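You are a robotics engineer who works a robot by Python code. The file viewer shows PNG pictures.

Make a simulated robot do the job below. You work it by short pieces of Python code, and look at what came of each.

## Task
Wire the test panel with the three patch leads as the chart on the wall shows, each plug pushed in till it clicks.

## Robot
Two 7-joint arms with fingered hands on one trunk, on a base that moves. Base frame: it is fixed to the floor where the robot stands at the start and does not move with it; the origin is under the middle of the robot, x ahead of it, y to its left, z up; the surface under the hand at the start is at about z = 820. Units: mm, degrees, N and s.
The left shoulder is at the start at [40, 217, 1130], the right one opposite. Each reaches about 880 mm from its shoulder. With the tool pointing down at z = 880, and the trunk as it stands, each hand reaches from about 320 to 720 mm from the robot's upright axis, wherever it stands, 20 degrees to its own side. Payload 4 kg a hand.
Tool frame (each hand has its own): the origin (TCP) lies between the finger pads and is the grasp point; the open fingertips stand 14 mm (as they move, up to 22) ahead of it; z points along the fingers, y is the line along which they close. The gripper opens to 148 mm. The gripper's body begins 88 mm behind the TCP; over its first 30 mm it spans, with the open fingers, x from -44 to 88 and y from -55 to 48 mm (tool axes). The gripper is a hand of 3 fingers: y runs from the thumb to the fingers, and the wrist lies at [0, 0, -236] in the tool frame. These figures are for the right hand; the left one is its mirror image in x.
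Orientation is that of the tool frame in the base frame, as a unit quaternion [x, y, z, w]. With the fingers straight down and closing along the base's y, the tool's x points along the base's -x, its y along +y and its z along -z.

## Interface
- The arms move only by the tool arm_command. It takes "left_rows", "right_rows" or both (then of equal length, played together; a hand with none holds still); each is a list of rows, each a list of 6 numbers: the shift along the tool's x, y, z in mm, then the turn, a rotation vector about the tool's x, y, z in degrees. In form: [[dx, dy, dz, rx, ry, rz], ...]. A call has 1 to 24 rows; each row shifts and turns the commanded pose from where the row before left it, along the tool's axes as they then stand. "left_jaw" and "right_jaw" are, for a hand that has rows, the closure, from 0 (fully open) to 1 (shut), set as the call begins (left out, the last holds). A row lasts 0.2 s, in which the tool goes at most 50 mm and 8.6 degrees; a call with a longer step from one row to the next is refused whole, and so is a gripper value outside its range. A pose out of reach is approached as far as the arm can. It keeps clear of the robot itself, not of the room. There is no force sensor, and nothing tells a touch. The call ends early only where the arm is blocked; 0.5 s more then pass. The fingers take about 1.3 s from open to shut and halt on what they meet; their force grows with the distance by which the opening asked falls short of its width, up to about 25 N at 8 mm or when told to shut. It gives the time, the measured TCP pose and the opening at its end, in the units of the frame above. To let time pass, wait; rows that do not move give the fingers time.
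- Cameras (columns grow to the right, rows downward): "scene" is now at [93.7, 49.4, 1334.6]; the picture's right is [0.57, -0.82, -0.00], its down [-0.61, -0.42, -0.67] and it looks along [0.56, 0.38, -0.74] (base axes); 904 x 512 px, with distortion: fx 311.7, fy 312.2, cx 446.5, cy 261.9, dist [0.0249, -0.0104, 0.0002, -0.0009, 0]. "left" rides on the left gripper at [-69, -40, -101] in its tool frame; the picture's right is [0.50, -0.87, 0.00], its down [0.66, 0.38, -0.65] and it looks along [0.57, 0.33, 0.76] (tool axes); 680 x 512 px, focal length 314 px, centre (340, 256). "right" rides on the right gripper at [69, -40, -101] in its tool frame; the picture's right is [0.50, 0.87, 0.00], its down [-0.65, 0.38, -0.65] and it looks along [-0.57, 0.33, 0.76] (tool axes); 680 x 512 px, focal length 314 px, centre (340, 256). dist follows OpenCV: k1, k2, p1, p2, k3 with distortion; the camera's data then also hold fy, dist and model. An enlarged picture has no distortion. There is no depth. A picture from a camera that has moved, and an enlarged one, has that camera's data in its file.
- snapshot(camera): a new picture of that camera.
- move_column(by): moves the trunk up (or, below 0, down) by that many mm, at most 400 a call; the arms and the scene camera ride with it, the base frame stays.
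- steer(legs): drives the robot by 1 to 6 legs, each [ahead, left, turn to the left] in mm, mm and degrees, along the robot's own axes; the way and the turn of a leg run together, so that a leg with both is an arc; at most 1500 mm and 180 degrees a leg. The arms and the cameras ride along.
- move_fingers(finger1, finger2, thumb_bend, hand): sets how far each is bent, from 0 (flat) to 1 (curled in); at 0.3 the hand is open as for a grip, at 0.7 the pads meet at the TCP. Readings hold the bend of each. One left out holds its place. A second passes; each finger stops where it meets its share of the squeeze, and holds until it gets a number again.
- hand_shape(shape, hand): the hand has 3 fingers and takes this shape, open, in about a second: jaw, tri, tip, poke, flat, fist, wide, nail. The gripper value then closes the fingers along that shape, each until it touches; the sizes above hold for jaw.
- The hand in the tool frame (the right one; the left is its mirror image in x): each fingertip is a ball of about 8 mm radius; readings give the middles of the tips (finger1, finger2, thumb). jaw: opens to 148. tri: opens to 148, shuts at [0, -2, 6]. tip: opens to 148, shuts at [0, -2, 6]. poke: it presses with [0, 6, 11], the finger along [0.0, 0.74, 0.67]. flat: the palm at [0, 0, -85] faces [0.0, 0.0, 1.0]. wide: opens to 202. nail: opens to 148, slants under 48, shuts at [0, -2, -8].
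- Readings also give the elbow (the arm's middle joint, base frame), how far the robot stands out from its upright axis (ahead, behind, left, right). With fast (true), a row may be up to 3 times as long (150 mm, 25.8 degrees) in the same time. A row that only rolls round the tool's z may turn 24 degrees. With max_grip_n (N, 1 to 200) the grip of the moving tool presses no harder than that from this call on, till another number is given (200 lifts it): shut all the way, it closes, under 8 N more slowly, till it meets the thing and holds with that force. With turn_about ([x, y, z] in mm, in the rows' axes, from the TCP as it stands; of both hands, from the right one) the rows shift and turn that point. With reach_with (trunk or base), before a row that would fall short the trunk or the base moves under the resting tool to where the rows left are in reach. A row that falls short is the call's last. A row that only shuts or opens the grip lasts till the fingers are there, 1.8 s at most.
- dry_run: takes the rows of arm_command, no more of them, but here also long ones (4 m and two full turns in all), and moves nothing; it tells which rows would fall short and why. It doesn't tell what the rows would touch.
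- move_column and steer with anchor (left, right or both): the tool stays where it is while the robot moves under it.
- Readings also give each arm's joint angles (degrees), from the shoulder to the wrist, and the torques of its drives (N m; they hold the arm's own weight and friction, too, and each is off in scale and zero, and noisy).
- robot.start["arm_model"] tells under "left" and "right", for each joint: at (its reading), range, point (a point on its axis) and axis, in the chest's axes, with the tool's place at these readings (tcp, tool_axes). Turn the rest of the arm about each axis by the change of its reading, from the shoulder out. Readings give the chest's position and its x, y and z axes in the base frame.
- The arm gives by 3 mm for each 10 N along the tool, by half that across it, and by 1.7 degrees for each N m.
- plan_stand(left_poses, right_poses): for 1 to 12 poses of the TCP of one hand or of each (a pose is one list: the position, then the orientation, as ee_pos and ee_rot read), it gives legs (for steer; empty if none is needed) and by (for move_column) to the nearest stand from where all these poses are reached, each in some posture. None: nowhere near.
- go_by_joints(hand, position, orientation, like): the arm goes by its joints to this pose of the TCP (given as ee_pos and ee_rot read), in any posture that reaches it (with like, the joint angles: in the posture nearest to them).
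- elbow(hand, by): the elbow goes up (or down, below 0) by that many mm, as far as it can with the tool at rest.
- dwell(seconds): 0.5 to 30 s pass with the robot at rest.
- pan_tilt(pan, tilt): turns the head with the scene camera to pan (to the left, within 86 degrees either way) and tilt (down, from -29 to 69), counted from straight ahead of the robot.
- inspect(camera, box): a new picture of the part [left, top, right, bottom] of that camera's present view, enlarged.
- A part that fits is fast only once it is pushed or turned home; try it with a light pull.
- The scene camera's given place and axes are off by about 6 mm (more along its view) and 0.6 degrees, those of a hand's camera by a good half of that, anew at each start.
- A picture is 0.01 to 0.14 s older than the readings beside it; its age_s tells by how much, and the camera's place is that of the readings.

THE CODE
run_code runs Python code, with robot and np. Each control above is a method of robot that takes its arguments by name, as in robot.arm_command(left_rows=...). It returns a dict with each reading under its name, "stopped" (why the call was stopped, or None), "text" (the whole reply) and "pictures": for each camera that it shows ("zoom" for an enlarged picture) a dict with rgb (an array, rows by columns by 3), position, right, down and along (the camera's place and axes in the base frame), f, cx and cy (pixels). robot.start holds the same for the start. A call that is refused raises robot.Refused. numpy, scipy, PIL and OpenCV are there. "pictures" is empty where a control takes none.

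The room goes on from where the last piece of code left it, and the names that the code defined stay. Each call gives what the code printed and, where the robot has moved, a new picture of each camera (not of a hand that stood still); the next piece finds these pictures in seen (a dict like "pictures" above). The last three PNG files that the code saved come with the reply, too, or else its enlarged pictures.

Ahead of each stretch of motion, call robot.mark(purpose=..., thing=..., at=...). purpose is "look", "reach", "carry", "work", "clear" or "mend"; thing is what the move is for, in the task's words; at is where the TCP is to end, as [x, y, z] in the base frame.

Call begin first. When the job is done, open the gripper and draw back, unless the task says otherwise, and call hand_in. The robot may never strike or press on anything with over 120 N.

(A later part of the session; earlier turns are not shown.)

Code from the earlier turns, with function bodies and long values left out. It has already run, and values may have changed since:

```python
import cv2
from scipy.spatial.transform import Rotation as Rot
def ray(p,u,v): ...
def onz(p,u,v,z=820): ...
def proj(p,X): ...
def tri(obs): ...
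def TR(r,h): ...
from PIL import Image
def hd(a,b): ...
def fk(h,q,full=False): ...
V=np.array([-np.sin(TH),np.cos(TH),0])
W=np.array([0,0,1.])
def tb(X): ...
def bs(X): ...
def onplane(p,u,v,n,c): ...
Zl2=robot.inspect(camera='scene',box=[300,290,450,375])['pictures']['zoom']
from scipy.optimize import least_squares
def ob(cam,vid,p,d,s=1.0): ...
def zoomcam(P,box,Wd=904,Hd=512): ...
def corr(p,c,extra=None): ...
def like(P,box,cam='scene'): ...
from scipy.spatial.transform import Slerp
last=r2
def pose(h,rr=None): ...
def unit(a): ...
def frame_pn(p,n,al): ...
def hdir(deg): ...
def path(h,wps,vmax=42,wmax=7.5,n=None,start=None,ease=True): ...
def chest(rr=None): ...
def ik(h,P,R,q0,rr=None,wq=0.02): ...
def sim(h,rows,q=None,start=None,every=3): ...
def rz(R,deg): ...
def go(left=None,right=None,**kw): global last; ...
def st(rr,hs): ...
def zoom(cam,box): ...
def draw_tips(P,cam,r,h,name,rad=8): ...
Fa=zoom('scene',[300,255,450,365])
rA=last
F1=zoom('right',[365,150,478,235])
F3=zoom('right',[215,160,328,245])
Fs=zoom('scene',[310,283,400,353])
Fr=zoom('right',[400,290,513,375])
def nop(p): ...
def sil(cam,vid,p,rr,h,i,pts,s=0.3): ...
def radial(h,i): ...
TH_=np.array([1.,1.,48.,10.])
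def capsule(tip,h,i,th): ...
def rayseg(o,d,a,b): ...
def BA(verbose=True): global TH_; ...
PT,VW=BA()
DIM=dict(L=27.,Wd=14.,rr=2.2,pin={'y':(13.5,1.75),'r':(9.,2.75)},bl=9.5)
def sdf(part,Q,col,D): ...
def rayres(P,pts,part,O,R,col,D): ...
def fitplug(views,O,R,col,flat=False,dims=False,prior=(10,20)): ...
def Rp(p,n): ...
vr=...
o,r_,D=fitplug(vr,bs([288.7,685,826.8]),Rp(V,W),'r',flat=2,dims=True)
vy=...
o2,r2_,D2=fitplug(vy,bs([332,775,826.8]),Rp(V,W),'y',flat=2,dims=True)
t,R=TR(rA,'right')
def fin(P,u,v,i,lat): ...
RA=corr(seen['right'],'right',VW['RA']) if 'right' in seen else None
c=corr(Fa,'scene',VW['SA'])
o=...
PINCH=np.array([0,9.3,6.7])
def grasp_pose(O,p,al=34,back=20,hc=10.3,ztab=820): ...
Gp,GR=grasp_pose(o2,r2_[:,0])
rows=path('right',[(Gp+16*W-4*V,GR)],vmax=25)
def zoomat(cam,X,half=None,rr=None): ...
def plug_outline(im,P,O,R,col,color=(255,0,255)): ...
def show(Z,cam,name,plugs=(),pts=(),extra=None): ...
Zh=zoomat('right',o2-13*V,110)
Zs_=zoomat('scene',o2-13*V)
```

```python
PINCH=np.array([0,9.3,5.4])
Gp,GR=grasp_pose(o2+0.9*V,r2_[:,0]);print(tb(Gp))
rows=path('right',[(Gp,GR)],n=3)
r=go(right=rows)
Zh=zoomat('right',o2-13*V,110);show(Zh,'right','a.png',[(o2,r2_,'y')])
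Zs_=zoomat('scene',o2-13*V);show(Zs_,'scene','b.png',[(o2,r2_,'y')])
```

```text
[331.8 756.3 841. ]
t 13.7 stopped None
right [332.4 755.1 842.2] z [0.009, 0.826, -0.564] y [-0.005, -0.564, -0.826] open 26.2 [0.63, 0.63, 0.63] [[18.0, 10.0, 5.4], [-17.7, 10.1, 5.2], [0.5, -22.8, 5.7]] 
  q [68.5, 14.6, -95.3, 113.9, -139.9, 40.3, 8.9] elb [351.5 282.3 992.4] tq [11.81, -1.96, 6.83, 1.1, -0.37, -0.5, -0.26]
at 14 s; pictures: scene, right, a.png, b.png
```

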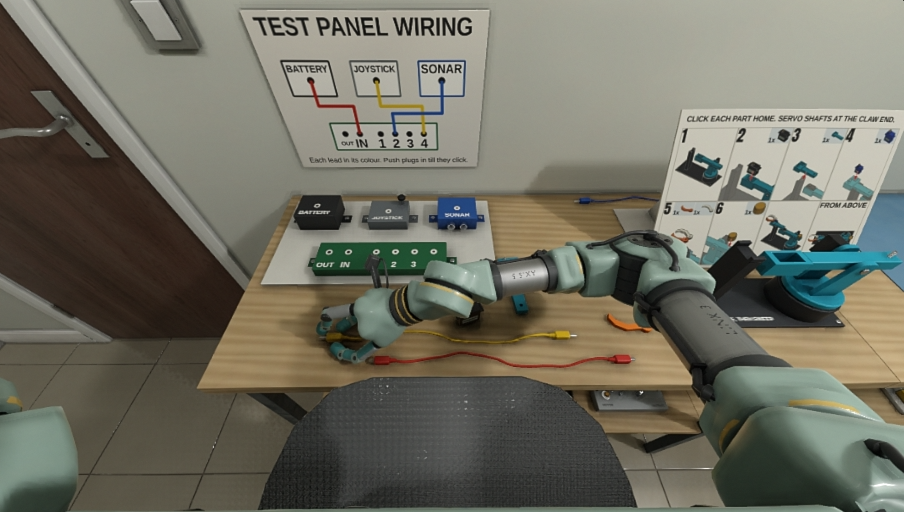

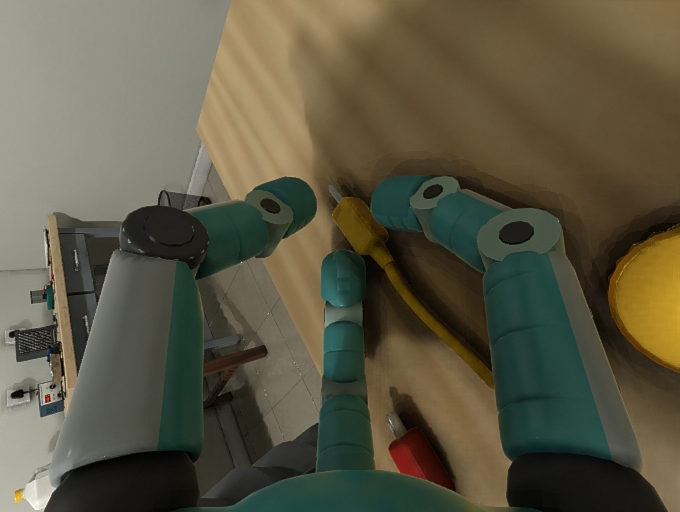

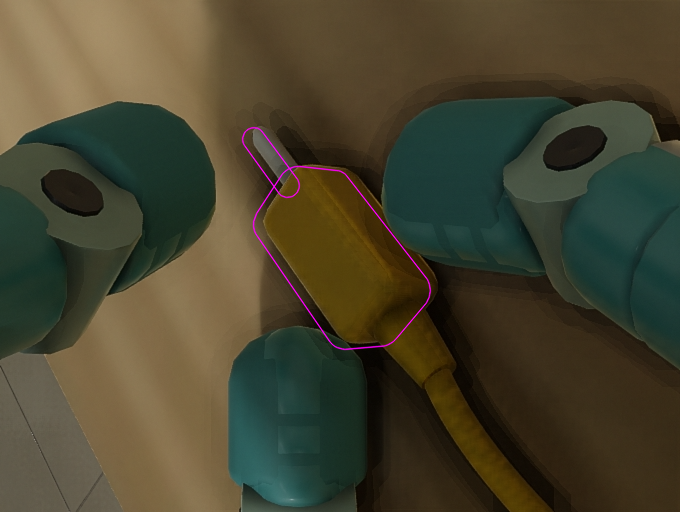

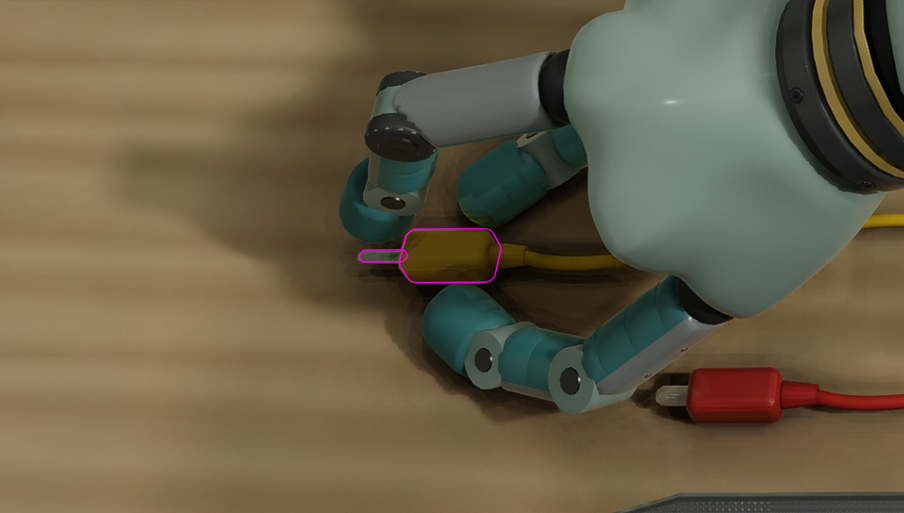

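```python
def shift(h,d,n=1,R=None):
    "rows for a straight shift d (table frame)"
    R=pose(h)[1] if R is None else R
    return [list(np.round(np.r_[R.T@bs(d)/n,0,0,0],3))]*n
r=go(right=shift('right',[0,0.5,-2.2]))
r=go(right=[[0]*6],right_jaw=1.0)
Zh=zoomat('right',o2-13*V,110);show(Zh,'right','a.png',[(o2,r2_,'y')])
Zs_=zoomat('scene',o2-13*V);show(Zs_,'scene','b.png',[(o2,r2_,'y')])
```

```text
t 14.2 stopped None
right [332.3 755.7 839.7] z [0.007, 0.826, -0.564] y [-0.005, -0.564, -0.826] open 26.2 [0.63, 0.63, 0.63] [[18.0, 10.0, 5.4], [-17.7, 10.1, 5.2], [0.5, -22.8, 5.7]] 
  q [68.4, 14.5, -95.3, 113.7, -139.9, 40.2, 8.8] elb [349.1 283.8 993.7] tq [10.62, -1.43, 6.0, 1.16, -0.5, -0.33, -0.15]
t 15.8 stopped None
right [332.5 757.6 838.2] z [0.007, 0.826, -0.564] y [-0.005, -0.564, -0.826] open 5.3 [0.68, 0.68, 0.73] [[11.0, 3.6, 4.6], [-11.1, 4.2, 4.6], [0.0, -4.0, 3.1]] 
  q [68.2, 14.4, -95.4, 113.4, -139.9, 40.0, 8.7] elb [350.1 280.7 989.3] tq [11.19, -1.59, 7.58, 1.39, -0.44, -0.6, -0.24]
at 16 s; pictures: scene, right, a.png, b.png
```

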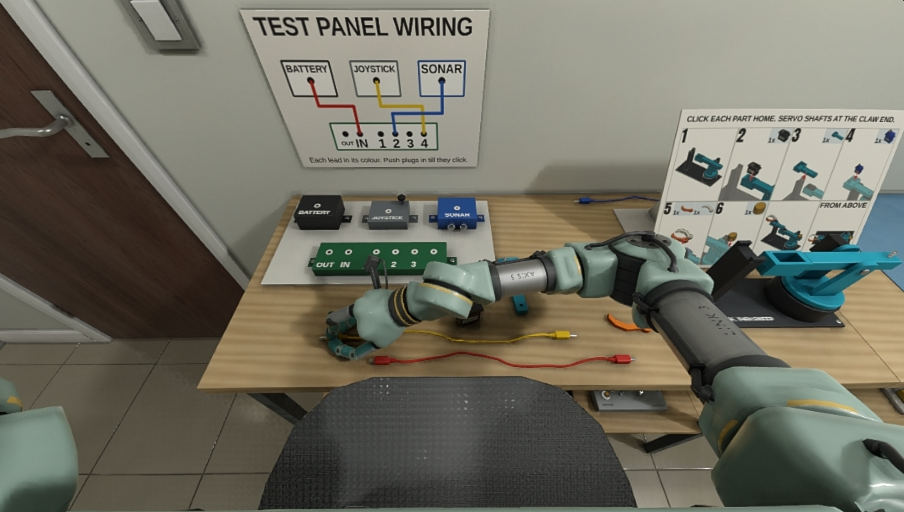

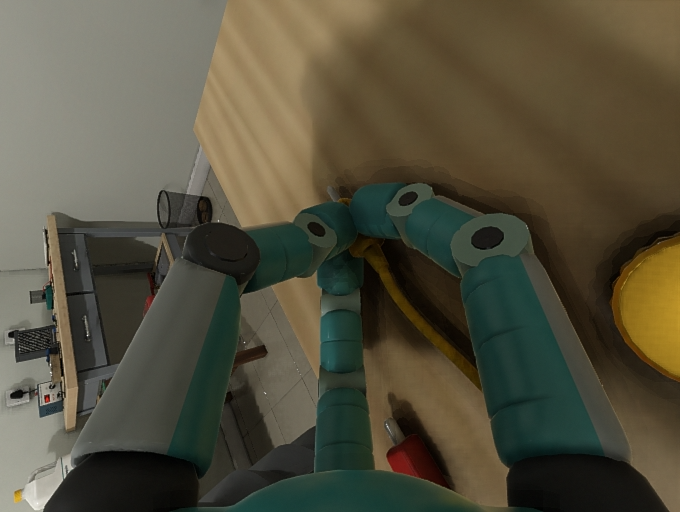

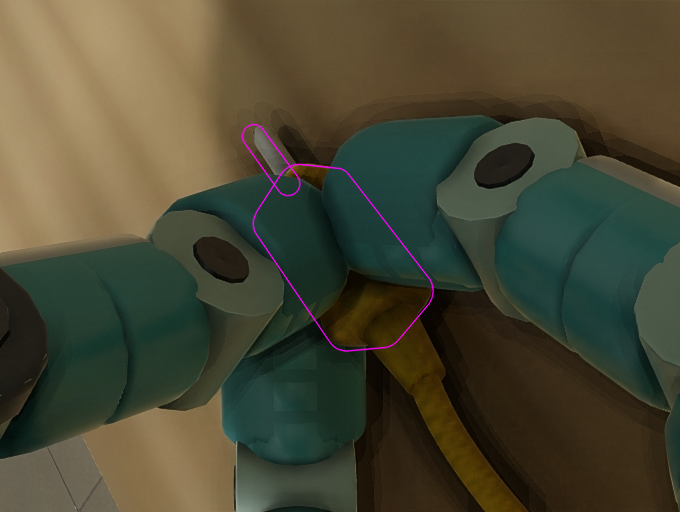

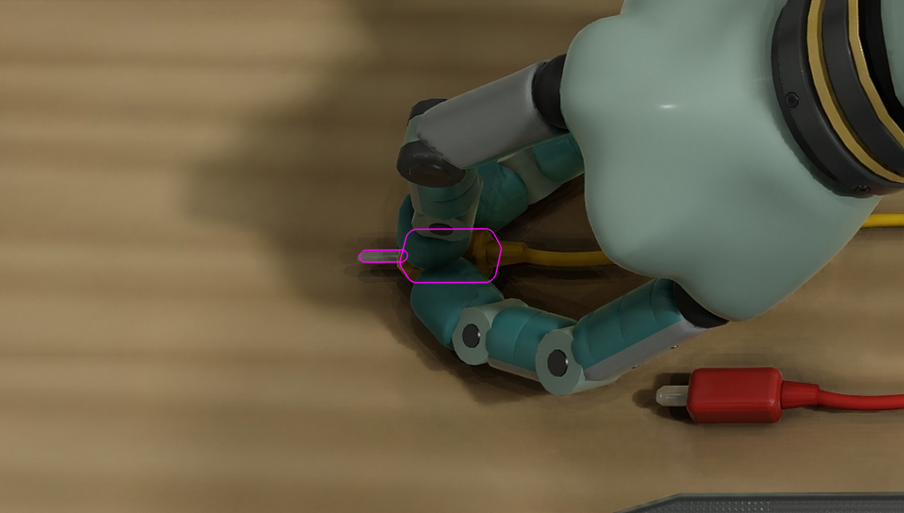

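```python
G1=zoom('right',[300,175,413,260]);G2=zoom('scene',[312,312,392,358])
rB=last
```

```text
at 16 s; pictures: 061_zoom.png, 062_zoom.png
```

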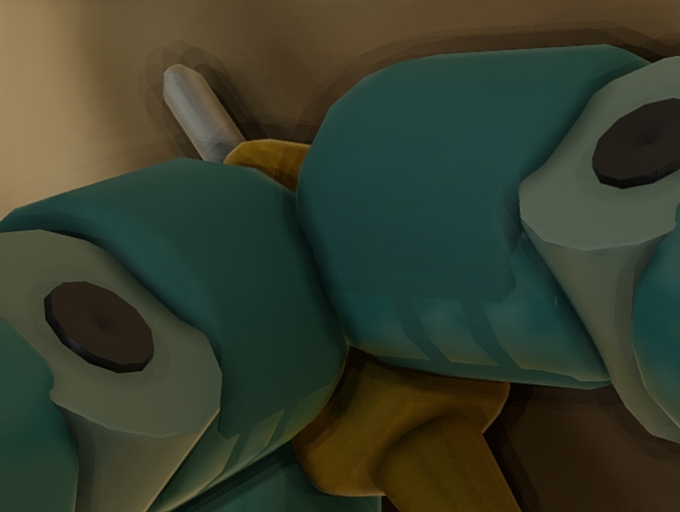

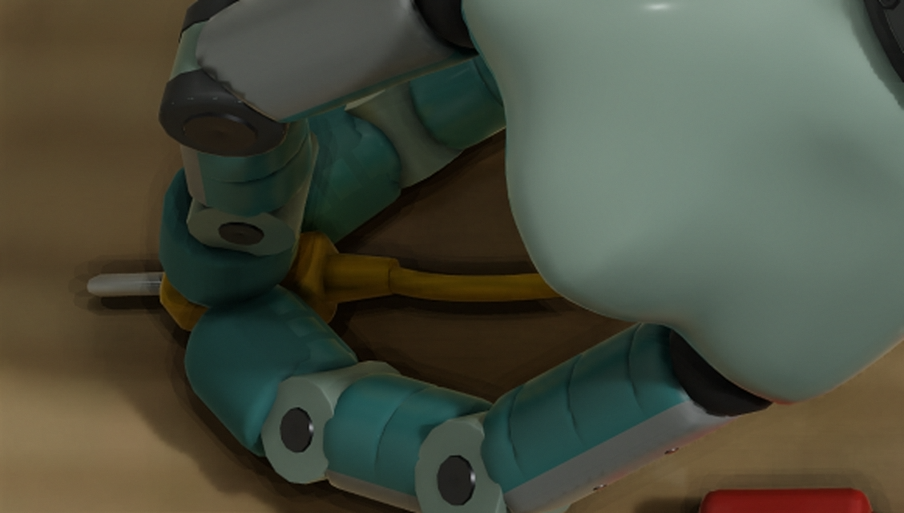

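```python
def fitcap(views,c0,d0,Rad=10.1):
    def res(x):
        c=c0+x[:3];d=unit(d0+x[3:]*0.1);out=[]
        for P,pts,s in views: out+=[(rayseg(*ray(P,u,v),c,c+20*d)-Rad)/s for u,v in pts]
        return np.r_[out,x[:3]/10,x[3:]/2]
    s=least_squares(res,np.zeros(6));return c0+s.x[:3],unit(d0+s.x[3:]*.1),s.fun[:-6].round(1)
t,R=TR(rB,'right');g1=corr(G1,'right');g2=corr(G2,'scene')
caps={}
for i,vw in {0:[(g1,[(520,48),(420,57),(365,78),(330,110),(303,170),(297,210),(350,345),(450,370)],.5),(g2,[(338,240),(370,215)],1)],
             2:[(g1,[(90,180),(178,158),(255,168),(295,195),(345,370),(320,410),(250,465)],.5),(g2,[(165,190),(160,240),(172,280),(205,305),(240,303)],.6)],
             1:[(g2,[(188,335),(185,362),(200,400),(240,440),(290,295),(330,332)],.6),(g1,[(383,505)],.6)]}.items():
    a,b=capsule(np.array(rB['right_fingertips'][i]),'right',i,TH_)
    c,d,e=fitcap(vw,t+R@a,unit(R@(b-a)));caps[i]=c;print(i,'tool',R.T@(c-t),'pred',a,'dir',(R.T@d).round(2).tolist(),'table',tb(c),e)
vy=[(g1,{'b':[(226,160),(240,143),(275,140),(310,146),(297,455),(318,490),(360,496),(508,385),(500,415)],'p':[(165,98),(185,130),(202,158),(200,76),(222,108),(243,138),(165,73),(178,65)]},.15),
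    (g2,{'b':[(161,295),(172,318),(185,329),(320,233),(335,245),(332,315)],'p':[(125,274),(125,296),(87,286)]},.4)]
o3,r3_,_=fitplug(vy,o2,r2_,'y');print(tb(o3),np.round(tb(r3_[:,0]),3).tolist(),np.round(tb(r3_[:,2]),3).tolist())
for i in caps: print(i,'in plug frame',r3_.T@(caps[i]-o3),'reading',r3_.T@(t+R@rB['right_fingertips'][i]-o3))
```

```text
0 tool [13.9  7.2  3.7] pred [12.4  4.4  5.2] dir [0.62, 0.24, -0.75] table [346.4 756.4 830.2] [ 0.  -0.2  0.2  0.2 -0.3 -0.4  0.9 -0.7 -0.1 -0. ]
2 tool [-0.5 -3.4  3. ] pred [ 0.  -5.6  3.7] dir [-0.06, -0.63, -0.77] table [332.1 762.  839.3] [ 0.2 -0.   0.  -0.3  0.7  0.5  0.8 -0.2  1.3  0.6  0.1 -1.3]
1 tool [-13.3   8.    7.9] pred [-12.5   5.    5.2] dir [-0.64, 0.24, -0.73] table [319.2 759.7 827.1] [ 0.1 -0.2 -0.1  0.   0.1 -0.3  0. ]
res [-0.8 -0.3 -1.4 -0.7 -2.5 -0.  -0.4 -1.4 -0.5 -1.  -0.6 -0.  -0.7 -0.5 -0.2 -0.5 -0.5  0.8  0.3 -1.3  0.2 -0.4 -3.1  1.8 -1.8  2.3]
sd [0.13, 0.12, 0.18, 2.72, 0.48, 0.34]
[331.7 775.1 824.8] [0.004, 0.998, -0.06] [0.055, 0.06, 0.997]
0 in plug frame [-18.9 -14.5   5.1] reading [-16.2 -11.5   7.6]
2 in plug frame [-13.9   0.3  13.8] reading [-13.6  -0.2  14.2]
1 in plug frame [-15.6  12.5   0.7] reading [-16.4  10.5   5.8]
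at 16 s; pictures: none, as the robot has not moved
```

```python
t,R=TR(rB,'right');inO,inR=R.T@(o3-t),R.T@r3_
print('in hand',inO,inR[:,0].round(3).tolist())
SK={k:PT[k].copy() for k in ('IN','2','4','BAT','JOY','SON')}
robot.mark(purpose='carry',thing='yellow plug to socket 4',at=(SK['4']+[0,0,20]).tolist())
r=go(right=path('right',[(t+bs([2,-14,42]),R)],n=3))
def held(h,rr=None):
    t,R=pose(h,rr);return t+R@inO,R@inR
O,Rr=held('right')
H1=zoom('right',[300,175,413,260]);show(H1,'right','a.png',[(O,Rr,'y')])
H2=zoomat('scene',O,45);show(H2,'scene','b.png',[(O,Rr,'y')])
```

```text
in hand [-1.   1.2 22. ] [-0.004, -0.513, 0.858]
t 17.0 stopped None
right [334.7 743.8 880.3] z [0.007, 0.826, -0.564] y [-0.005, -0.564, -0.826] open 5.4 [0.68, 0.68, 0.73] [[11.0, 3.6, 4.6], [-11.1, 4.2, 4.6], [0.0, -4.0, 3.1]] 
  q [72.9, 16.7, -93.5, 117.9, -136.4, 42.2, 9.5] elb [ 355.5  268.1 1022.2] tq [11.15, -1.71, 7.25, 0.73, -0.45, -0.62, -0.26]
at 17 s; pictures: scene, right, a.png, b.png
```

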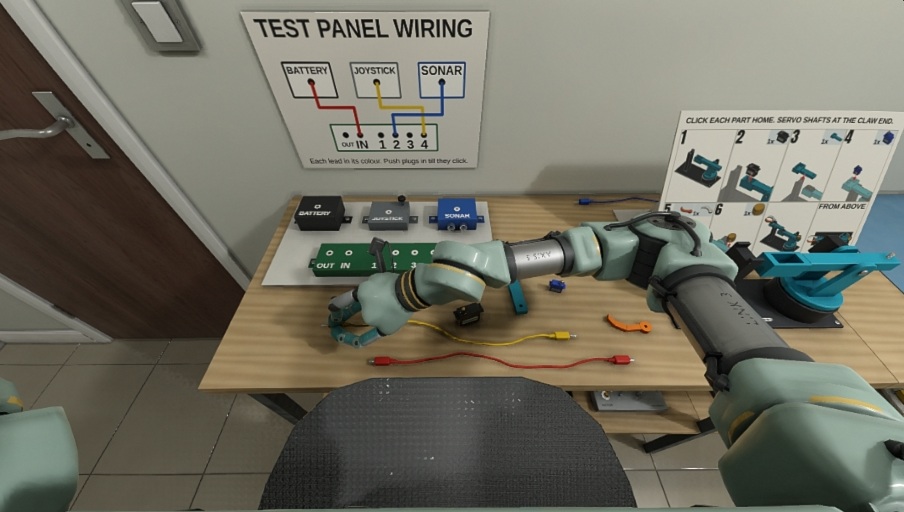

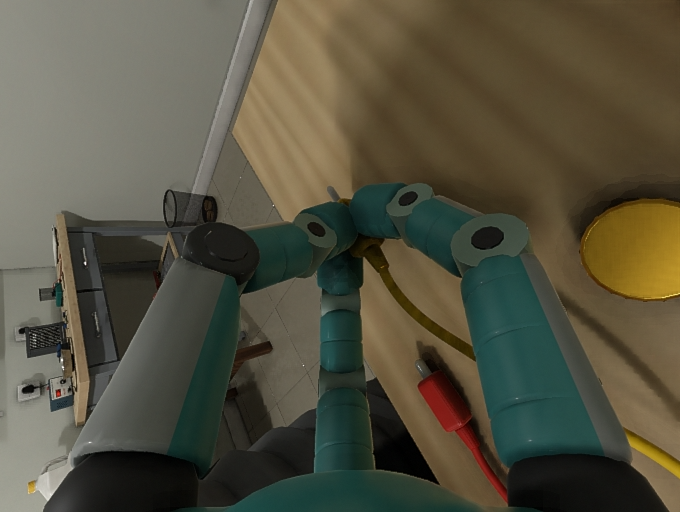

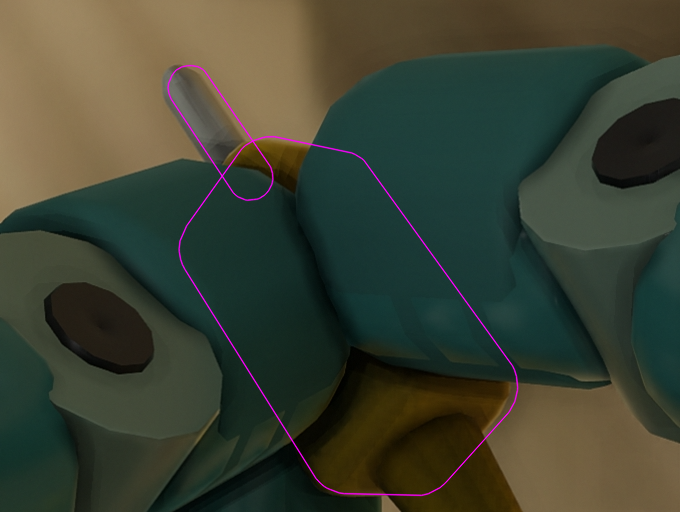

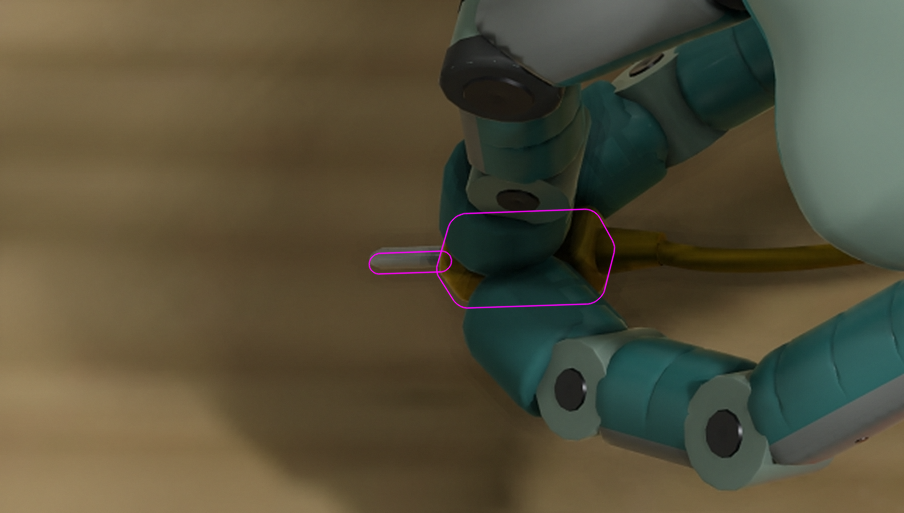

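```python
def toolcam(P,rr,h):
    t,R=TR(rr,h);q=corr(nop(P),h);q['position']=R.T@(q['position']-t)
    for k in ('right','down','along'): q[k]=R.T@q[k]
    return q
def fitheld(P,d,col,p0,n0,x0=0,sx=0.5,sang=1.0,O0=None):
    "P in tool frame; priors: direction p0, normal n0, plug axis on x=x0 at the pinch"
    R0=Rp(p0,n0);O0=np.array([0,0.5,22.]) if O0 is None else O0
    def un(x): return O0+x[:3],R0@Rot.from_rotvec(np.radians(x[3:])).as_matrix()
    def res(x):
        o,r_=un(x);out=[]
        for part,pts in d.items(): out+=list(np.array(rayres(P,pts,part,o,r_,col,DIM))/.15)
        return np.r_[out,((o-17*r_[:,0])[0]-x0)/sx,x[3:]/sang,x[:3]/10]
    s=least_squares(res,np.zeros(6),loss='soft_l1',f_scale=2,jac='3-point');o,r_=un(s.x)
    print('res',s.fun[:-7].round(1),'\n O',o.round(2).tolist(),'p',r_[:,0].round(3).tolist(),'n',r_[:,2].round(3).tolist(),'tip',(o+DIM['pin'][col][0]*r_[:,0]).round(2).tolist());return o,r_
t,R=TR(rB,'right')
dY={'b':[(226,160),(240,143),(275,140),(310,146),(297,455),(318,490),(360,496),(508,385),(500,415)],'p':[(165,98),(185,130),(202,158),(200,76),(222,108),(243,138),(165,73),(178,65)]}
inO,inR=fitheld(toolcam(H1,last,'right'),dY,'y',R.T@r2_[:,0],R.T@W)
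O,Rr=held('right');show(H1,'right','a.png',[(O,Rr,'y')]);show(H2,'scene','b.png',[(O,Rr,'y')])
def insert_pose(S,hdeg,gap,col):
    "tool pose with the pin's tip gap mm over S"
    Rw=Rp(-W,hdir(hdeg));R=Rw@inR.T;O=S+(gap+DIM['pin'][col][0])*W;return O-R@inO,R
Ip,IR=insert_pose(SK['4'],115,22,'y');print(tb(Ip))
P0,R0_=pose('right');sl=Slerp([0,1],Rot.from_matrix([R0_,IR]))
wps=[(bs([375,690,965]),sl(.33).as_matrix()),(bs([465,615,985]),sl(.75).as_matrix()),(Ip,IR)]
rows=path('right',wps);print(len(rows));sim('right',rows,every=2);print(robot.dry_run(right_rows=rows)['text'])
```

```text
res [-0.4  0.6  0.  -0.5 -1.3  0.7 -0.1 -1.7  0.2 -1.1 -0.5  0.2 -0.5 -0.4 -0.3 -0.3 -0.1] 
 O [-1.27, 0.82, 22.04] p [0.0, -0.525, 0.851] n [0.002, -0.851, -0.525] tip [-1.27, -6.42, 33.79]
[508.8 599.8 905.9]
14
0 [338.1 737.7 893.6] q [  77.   16.  -94.  117. -131.   44.    7.] e 0.0 elb [ 366.  273. 1050.] wr [ 337.  551. 1037.]
2 [355.3 712.9 940.9] q [  92.   14.  -94.  115. -113.   55.   -5.] e 0.0 elb [ 377.  286. 1144.] wr [ 356.  564. 1124.]
4 [377.6 687.2 966.3] q [ 102.   11.  -96.  108. -102.   68.  -21.] e 0.0 elb [ 373.  306. 1205.] wr [ 375.  584. 1178.]
6 [408.7 656.3 977.2] q [ 109.    7. -100.   99.  -97.   79.  -36.] e 0.0 elb [ 363.  330. 1247.] wr [ 399.  604. 1207.]
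8 [444.6 626.9 983.7] q [ 115.    1. -107.   89.  -95.   89.  -51.] e 0.0 elb [ 352.  364. 1276.] wr [ 425.  628. 1219.]
10 [475.9 610.3 978.9] q [ 117.   -7. -116.   79.  -97.   97.  -64.] e 0.0 elb [ 342.  415. 1284.] wr [ 443.  663. 1206.]
12 [502.6 600.9 923.4] q [ 112.  -17. -126.   69. -102.  100.  -70.] e 0.0 elb [ 340.  473. 1244.] wr [ 454.  702. 1131.]
13 [508.8 599.8 905.9] q [ 110.  -20. -129.   66. -103.  100.  -71.] e 0.0 elb [ 339.  489. 1227.] wr [ 456.  712. 1106.]
every row is in reach
right fingertips at the last pose, as now bent (base frame): [[437.0, 661.0, 904.0], [418.0, 649.0, 904.0], [424.0, 661.0, 902.0]]
at 17 s; pictures: scene, a.png, b.png
```

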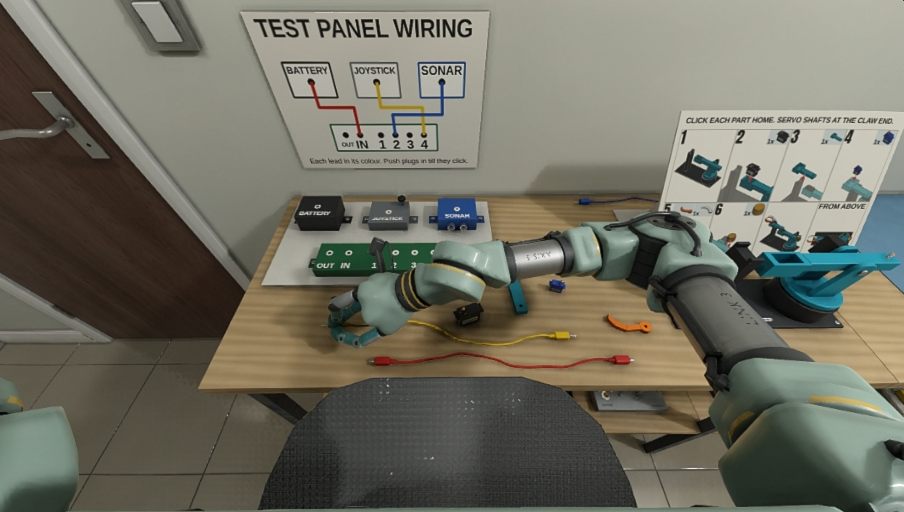

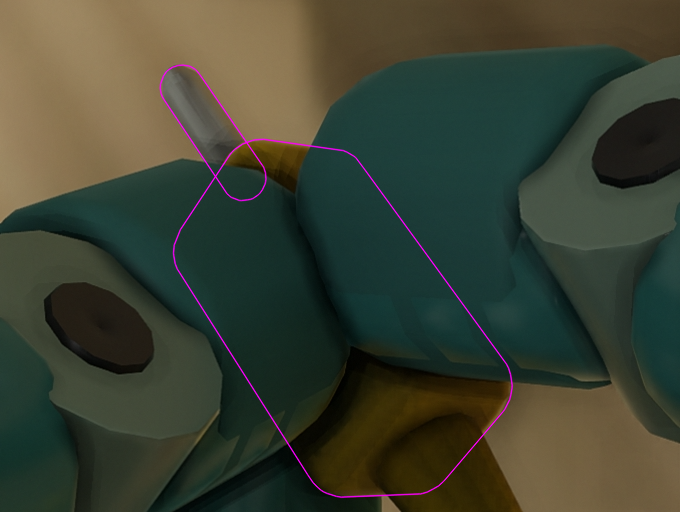

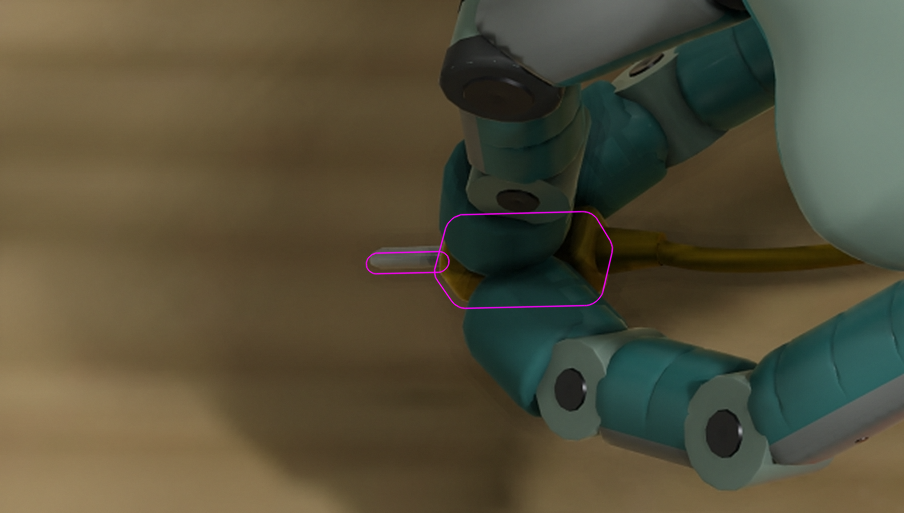

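```python
Ip,IR=insert_pose(SK['4'],124,20,'y')
sl=Slerp([0,1],Rot.from_matrix([R0_,IR]))
wps=[(bs([375,690,960]),sl(.33).as_matrix()),(bs([465,615,975]),sl(.75).as_matrix()),(Ip,IR)]
rows=path('right',wps)
robot.mark(purpose='carry',thing='yellow plug to socket 4',at=Ip.tolist())
r=go(right=rows);print(tb(Ip))
O,Rr=held('right')
H1=zoom('right',[265,125,405,230]);show(H1,'right','a.png',[(O,Rr,'y')],[SK['4']])
H2=zoomat('scene',SK['4']+15*W,55);show(H2,'scene','b.png',[(O,Rr,'y')],[SK['4']])
```

```text
t 20.4 stopped None
right [506.  596.9 904.3] z [0.296, -0.433, -0.852] y [0.476, -0.706, 0.524] open 5.8 [0.68, 0.69, 0.74] [[11.0, 3.6, 4.6], [-11.1, 4.2, 4.6], [-0.6, -2.6, 2.2]] 
  q [111.4, -15.4, -125.6, 76.3, -108.7, 97.3, -70.3] elb [ 342.9  462.6 1241.3] tq [13.12, 2.83, 3.26, -3.39, -0.74, 0.3, -0.2]
[507.1 599.  903.9]
at 20 s; pictures: scene, right, a.png, b.png
```

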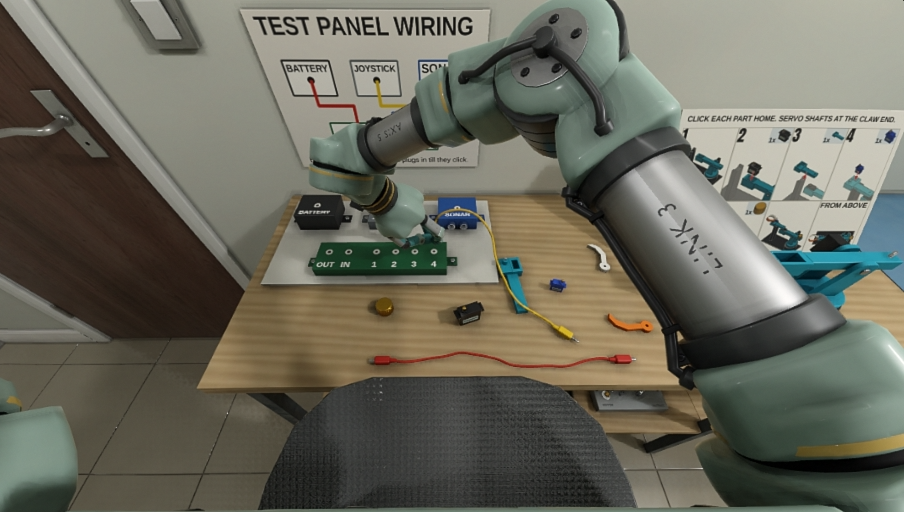

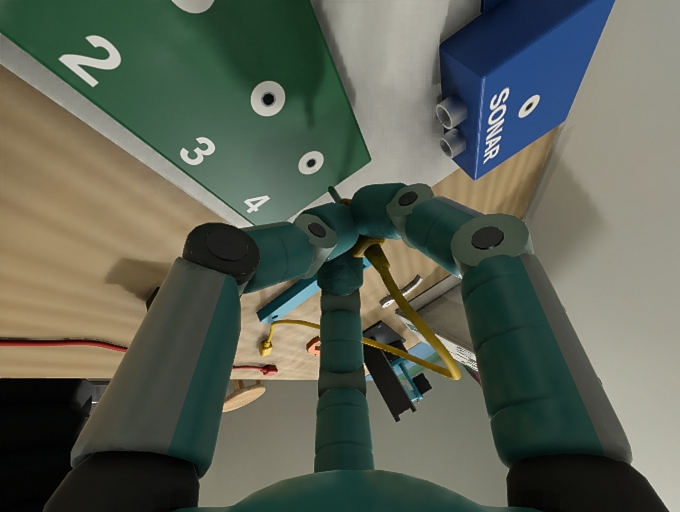

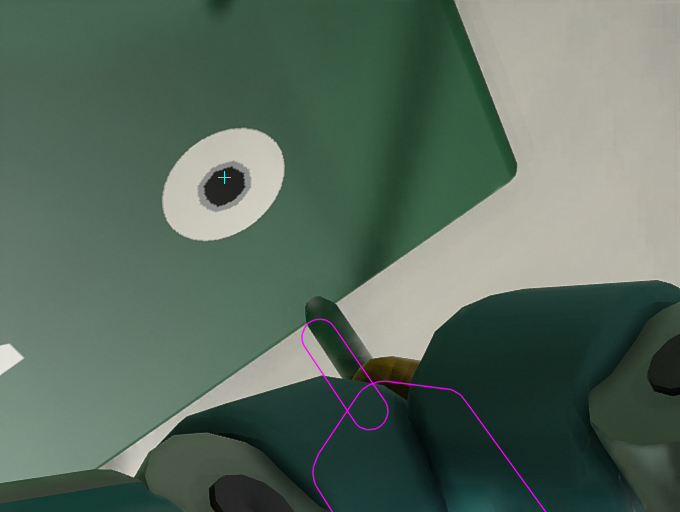

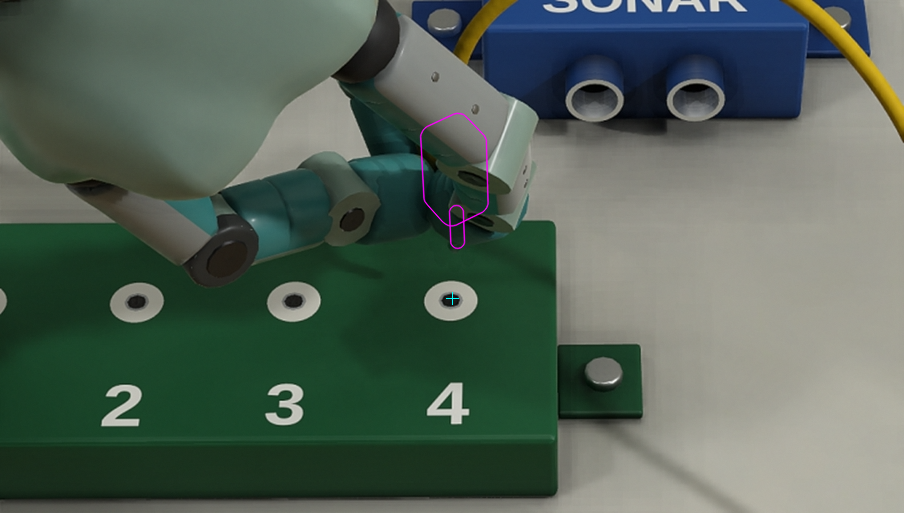

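```python
rC=last
H1=zoom('right',[300,175,413,260]);H3=zoom('right',[225,75,358,175]);H2=zoomat('scene',SK['4']+15*W,25)
RC=last['pictures']['right']
```

```text
Traceback (most recent call last):
  File "code34", line 4, in <module>
    RC=last['pictures']['right']
       ~~~~~~~~~~~~~~~~^^^^^^^^^
KeyError: 'right'
at 20 s; pictures: 075_zoom.png, 076_zoom.png, 078_zoom.png
```

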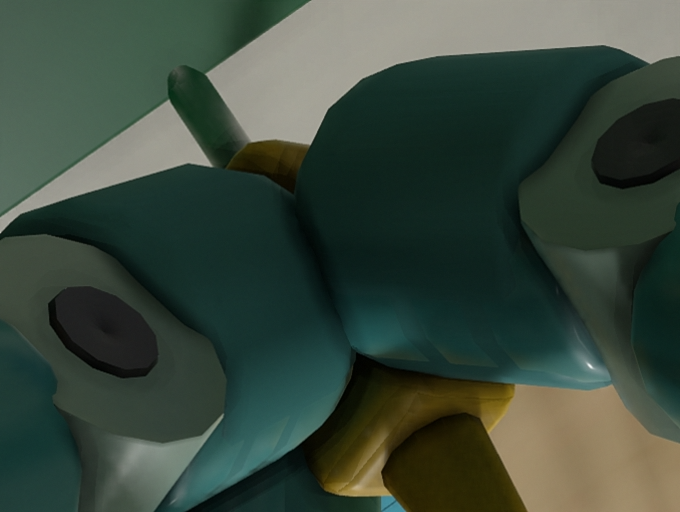

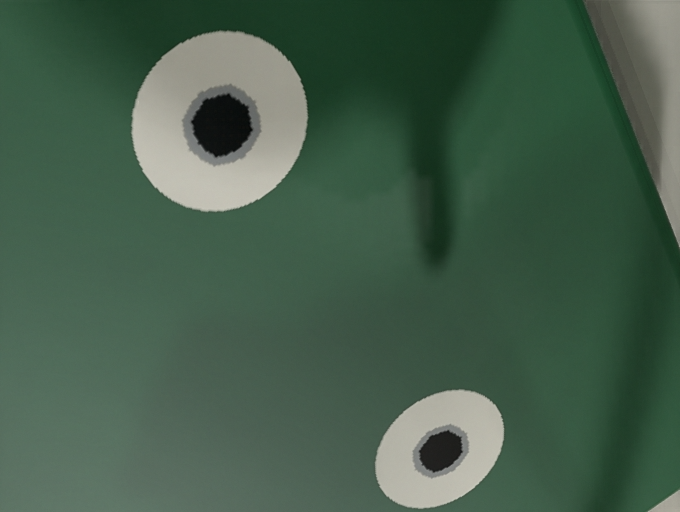

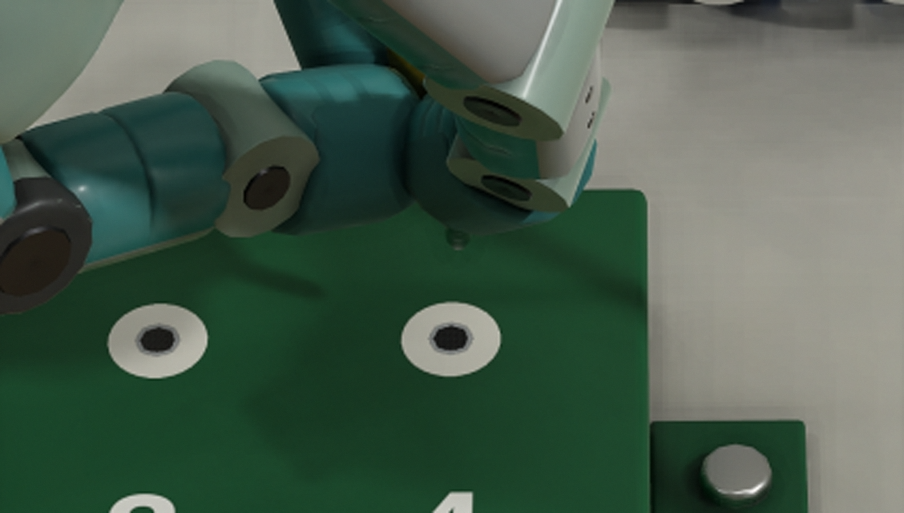

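```python
MOUNT={}
for h in ('left','right'):
    P=robot.start['pictures'][h];t,R=TR(robot.start,h)
    s=1 if h=='right' else -1
    print(h,R.T@(P['position']-t),[(R.T@P[k]).round(4).tolist() for k in('right','down','along')])
for P,rr in ((G1,rB),(F1,rA),(H1,rC)):
    t,R=TR(rr,'right');print(R.T@(P['position']-t),[(R.T@P[k]).round(4).tolist() for k in('right','down','along')])
z=robot.inspect(camera='right',box=[300,175,413,260]);print(z.keys())
z=robot.snapshot(camera='right');print(z.keys(),z['text'])
def rings(Z,minarea=300):
    im=Z['rgb'].astype(float);g=cv2.GaussianBlur(im.min(2),(0,0),1.0);out=[]
    th0=0.5*(np.percentile(g,99)+np.median(g))
    cs,hi=cv2.findContours((g>th0).astype(np.uint8),cv2.RETR_CCOMP,cv2.CHAIN_APPROX_NONE)
    for i,c in enumerate(cs):
        if hi[0][i][3]<0 and hi[0][i][2]>=0 and cv2.contourArea(c)>minarea and len(c)>20:
            e=cv2.fitEllipse(c)
            if abs(cv2.contourArea(c)/(np.pi*e[1][0]*e[1][1]/4)-1)<.03: out.append(e)
    return out
from scipy.ndimage import map_coordinates
def ringpts(Z,e,n=72):
    g=cv2.GaussianBlur(Z['rgb'].astype(float).min(2),(0,0),1.0);(cx,cy),(a,b),an=e;an=np.radians(an);pts=[]
    for t in np.linspace(0,2*np.pi,n,endpoint=False):
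        d=np.array([[np.cos(an),-np.sin(an)],[np.sin(an),np.cos(an)]])@[a/2*np.cos(t),b/2*np.sin(t)];s=np.linspace(.8,1.2,81)
        x,y=cx+s*d[0],cy+s*d[1]
        if x.min()<0 or y.min()<0 or x.max()>g.shape[1]-1 or y.max()>g.shape[0]-1: continue
        v=map_coordinates(g,[y,x],order=1);m=(v[:10].mean()+v[-10:].mean())/2
        if v[:10].mean()-v[-10:].mean()<15: continue
        k=np.argmax(v<m)
        if k==0: continue
        f=(v[k-1]-m)/(v[k-1]-v[k]);ss=s[k-1]+f*(s[1]-s[0]);pts.append((cx+ss*d[0]+.5,cy+ss*d[1]+.5))
    return pts
def circ(P,pts,z):
    Q=np.array([onz(P,u,v,z)[:2] for u,v in pts])
    s=least_squares(lambda x:np.linalg.norm(Q-x[:2],axis=1)-x[2],np.r_[Q.mean(0),7],loss='cauchy',f_scale=.05)
    return np.r_[s.x[:2],z],s.x[2],s.fun.std()
c=corr(H3,'right');E=rings(H3);print(E)
cc=[circ(c,ringpts(H3,e),851.8) for e in E]
for X,rad,sd in cc: print(tb(X),round(rad,3),round(sd,3))
print(np.linalg.norm(cc[0][0]-cc[1][0]))
```

```text
left [ -69.8  -38.3 -102.2] [[0.501, -0.8654, 0.0019], [0.6557, 0.3782, -0.6535], [0.5649, 0.3286, 0.7569]]
right [ 67.5 -38.6 -99.6] [[0.5001, 0.866, -0.0026], [-0.656, 0.3767, -0.6541], [-0.5654, 0.3288, 0.7564]]
[  68.4  -38.  -100.6] [[0.5, 0.8661, -0.0002], [-0.6545, 0.3778, -0.6549], [-0.5671, 0.3275, 0.7557]]
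[ 70.  -39.5 -99.6] [[0.4993, 0.8664, 0.0024], [-0.6544, 0.3788, -0.6544], [-0.5679, 0.3252, 0.7561]]
[ 69.4 -39.5 -99.5] [[0.4985, 0.8668, -0.0001], [-0.656, 0.3772, -0.6537], [-0.5665, 0.326, 0.7568]]
dict_keys(['stopped', 'text', '6.02 times; it has an f, cx and cy of its own', 'pictures'])
dict_keys(['stopped', 'text', 'taken', 'pictures']) taken
[((439.16961669921875, 448.77880859375), (102.27227783203125, 140.23062133789062), 52.91844940185547), ((218.9844512939453, 121.44365692138672), (169.34445190429688, 182.59190368652344), 35.301422119140625)]
[512.4 587.1 851.8] 6.824 0.015
[512.6 627.3 851.8] 6.841 0.017
40.189594020494965
at 20 s; pictures: 079_zoom.png
```

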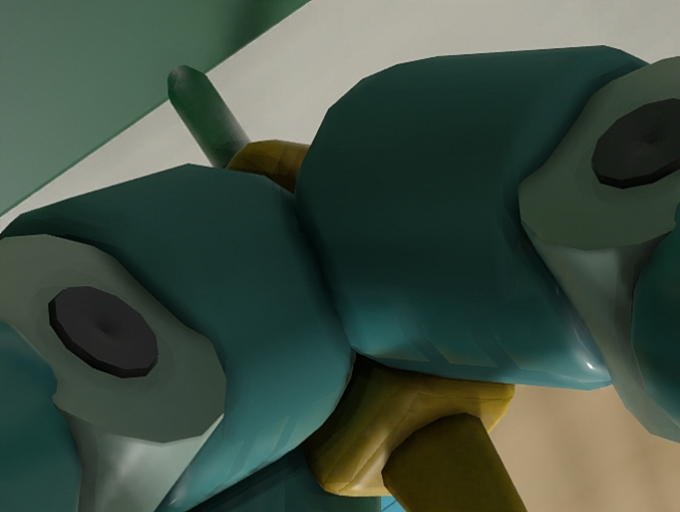

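```python
def tcam(P,h):
    s=1 if h=='right' else -1
    al=unit([-s*.5665,.3271,.7564]);ri=np.array([.5,s*.8660,0]);q=nop(P)
    q.update(position=np.array([s*69.3,-40,-101.]),right=ri,down=np.cross(al,ri),along=al)
    return corr(q,h)
def wcam(P,h,R):
    "hand camera with the TCP as origin and world axes"
    q=tcam(P,h)
    for k in ('position','right','down','along'): q[k]=R@q[k]
    return q
def picR(P,h):
    s=1 if h=='right' else -1
    al=unit([-s*.5665,.3271,.7564]);ri=np.array([.5,s*.8660,0]);M=np.array([ri,np.cross(al,ri),al]).T
    return Rot.from_matrix(np.array([P['right'],P['down'],P['along']]).T@M.T).as_matrix()
RING=6.80
def socket_rel(Z,h,e,R=None,ring=None):
    "socket centre from the TCP (world axes), by the ring's size"
    R=picR(Z,h) if R is None else R;c=wcam(Z,h,R);pts=ringpts(Z,e);z=-50
    X,rad,sd=circ(c,pts,z);k=(ring or RING)/rad
    return c['position']+k*(X-c['position']),sd
def scene_fix(Zs,tip_px,sock_px,S,d,raydir):
    "slide the tip along the hand camera's ray till the scene picture agrees"
    c=corr(Zs,'scene');S0_=onz(c,*sock_px,S[2]);p0=proj(c,S0_+d);J=proj(c,S0_+d+raydir)-p0
    k=J@(np.array(tip_px)-p0)/(J@J);print('scene: pred',p0,'seen',tip_px,'px/mm',J,'slide %.2f'%k,'left',np.array(tip_px)-p0-k*J);return k
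dY2={'b':[(229,163),(243,143),(275,140),(310,145),(307,452),(325,490),(360,497),(514,388),(505,415)],'p':[(169,97),(190,130),(210,162),(205,75),(225,105),(246,138),(169,75),(183,65)]}
inO,inR=fitheld(tcam(H1,'right'),dY2,'y',inR[:,0],inR[:,2],sang=2,sx=1)
Rn=picR(H3,'right')
for e in E: print('socket',tb(socket_rel(H3,'right',e)[0]))
Sr,_=socket_rel(H3,'right',E[0])
tipc=Rn@(inO+(13.8-1.72)*inR[:,0]);d=tipc-Sr;print('tip ball centre - socket',tb(d),'pin dir',tb(Rn@inR[:,0]).round(3).tolist())
rd=unit(tipc-wcam(H1,'right',Rn)['position']);print('ray',tb(rd).round(2).tolist())
k=scene_fix(H2,(458,238.5),(451,339),SK['4'],d,rd);print(tb(d+k*rd))
```

```text
res [-0.2  1.4 -0.1 -0.3 -3.5  0.7  0.6 -1.2  0.4 -0.9 -0.5  0.1 -0.1 -0.4 -1.1 -0.2  0.1] 
 O [-0.49, 0.04, 23.02] p [0.0, -0.526, 0.851] n [-0.005, -0.85, -0.526] tip [-0.49, -7.22, 34.76]
socket [  5.7  -8.5 -51. ]
socket [  5.8  31.8 -50.7]
tip ball centre - socket [ 0.8 -1.7 19.3] pin dir [0.002, 0.004, -1.0]
ray [0.0, -0.78, -0.63]
scene: pred [459.3 237.9] seen (458, 238.5) px/mm [6.  3.2] slide -0.13 left [-0.5  1. ]
[ 0.8 -1.6 19.4]
at 20 s; pictures: none, as the robot has not moved
```

```python
r=go(right=shift('right',[-0.8,1.6,-14.7],3,Rn))
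H1=zoom('right',[280,150,393,235]);H2=zoomat('scene',SK['4']+5*W,25)
def measure(Z,h,col,which=None):
    E=rings(Z);R=picR(Z,h);c=wcam(Z,h,R);l,pr=DIM['pin'][col];tipc=R@(inO+(l-pr)*inR[:,0])
    tp=proj(c,tipc);e=min(E,key=lambda e:np.hypot(*(np.array(e[0])-tp))) if E else None
    return E,R,c,tipc,e
E,Rn,c,tipc,e=measure(H1,'right','y');print(E)
im=H1['rgb'].copy();plug_outline(im,c,Rn@inO,Rn@inR,'y');Image.fromarray(im).save('a.png');Image.fromarray(H2['rgb']).save('b.png')
if e: Sr,sd=socket_rel(H1,'right',e);print(tb(tipc-Sr),sd)
```

```text
t 21.4 stopped None
right [504.6 597.7 890.8] z [0.297, -0.432, -0.851] y [0.476, -0.706, 0.525] open 5.8 [0.69, 0.69, 0.73] [[11.0, 3.6, 4.6], [-11.1, 4.2, 4.6], [-0.6, -2.6, 2.2]] 
  q [108.1, -14.9, -123.9, 76.0, -113.3, 99.4, -69.7] elb [ 348.9  461.1 1219.2] tq [12.37, 3.34, 4.13, -3.11, -0.53, 0.18, -0.3]
[]
at 21 s; pictures: scene, right, a.png, b.png
```

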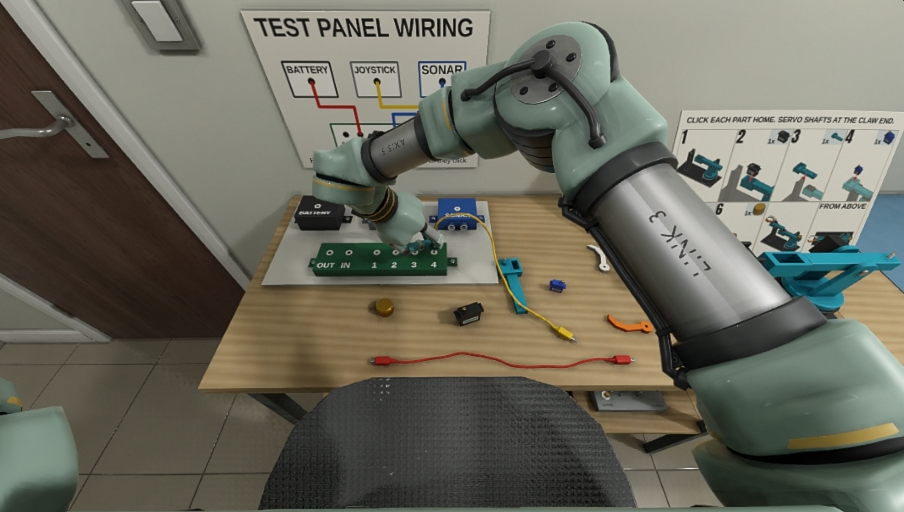

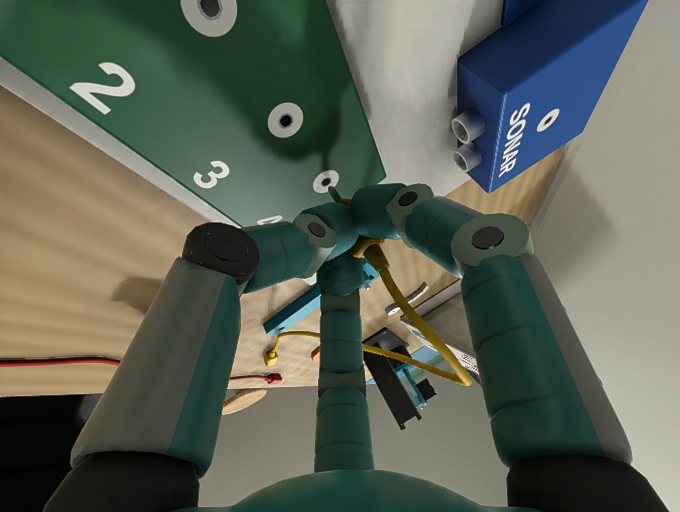

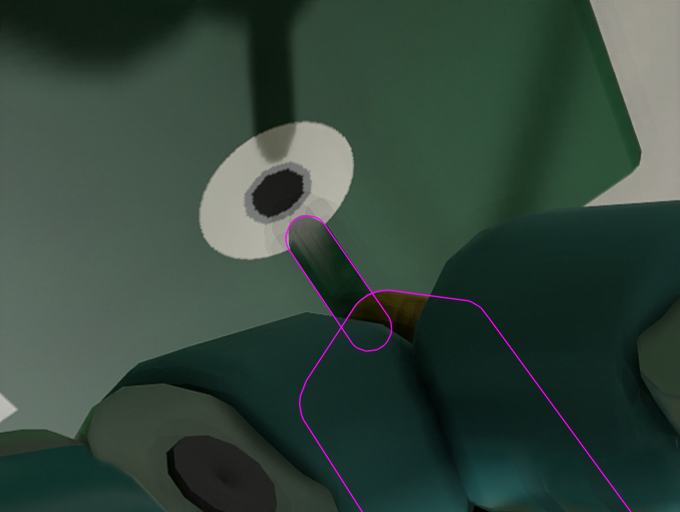

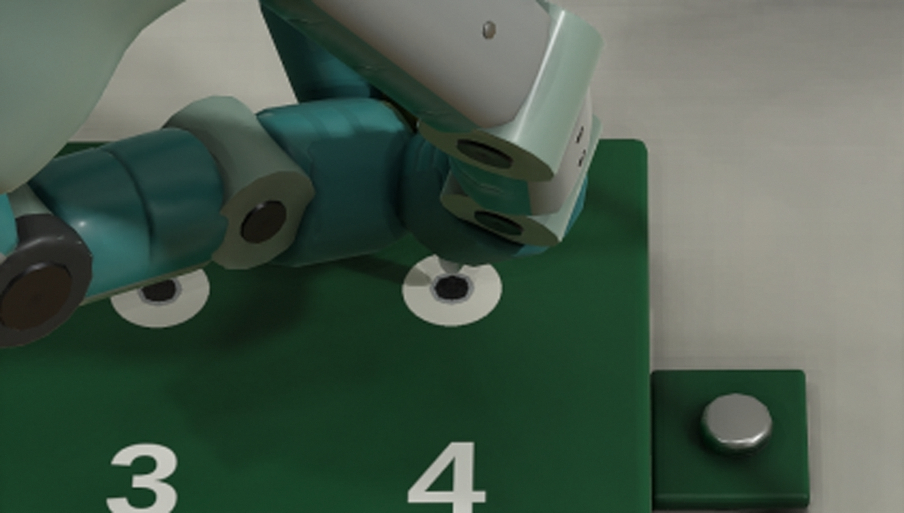

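```python
def ell_from(c,X,rad=RING):
    pts=np.array([proj(c,X+rad*np.array([np.cos(a),np.sin(a),0])) for a in np.linspace(0,6.28,40)]).astype(np.float32);return cv2.fitEllipse(pts)
def socket_px(Z,h,uv,zrel,ring=None):
    R=picR(Z,h);c=wcam(Z,h,R);X=onz(c,*uv,zrel)
    for _ in range(2):
        e=ell_from(c,X,ring or RING);e=((e[0][0]-.5,e[0][1]-.5),e[1],e[2]);X,sd=socket_rel(Z,h,e,R,ring)
    return X,sd
Sr,sd=socket_px(H1,'right',(278,192),tipc[2]-4.7);print(tb(tipc-Sr),sd)
k=scene_fix(H2,(450,261.5),(452,288),SK['4'],tipc-Sr,rd)
```

```text
[-0.1 -0.1  5.4] 0.12876354324351844
scene: pred [451.8 262.3] seen (450, 261.5) px/mm [5.8 3. ] slide -0.29 left [-0.1  0.1]
at 21 s; pictures: none, as the robot has not moved
```

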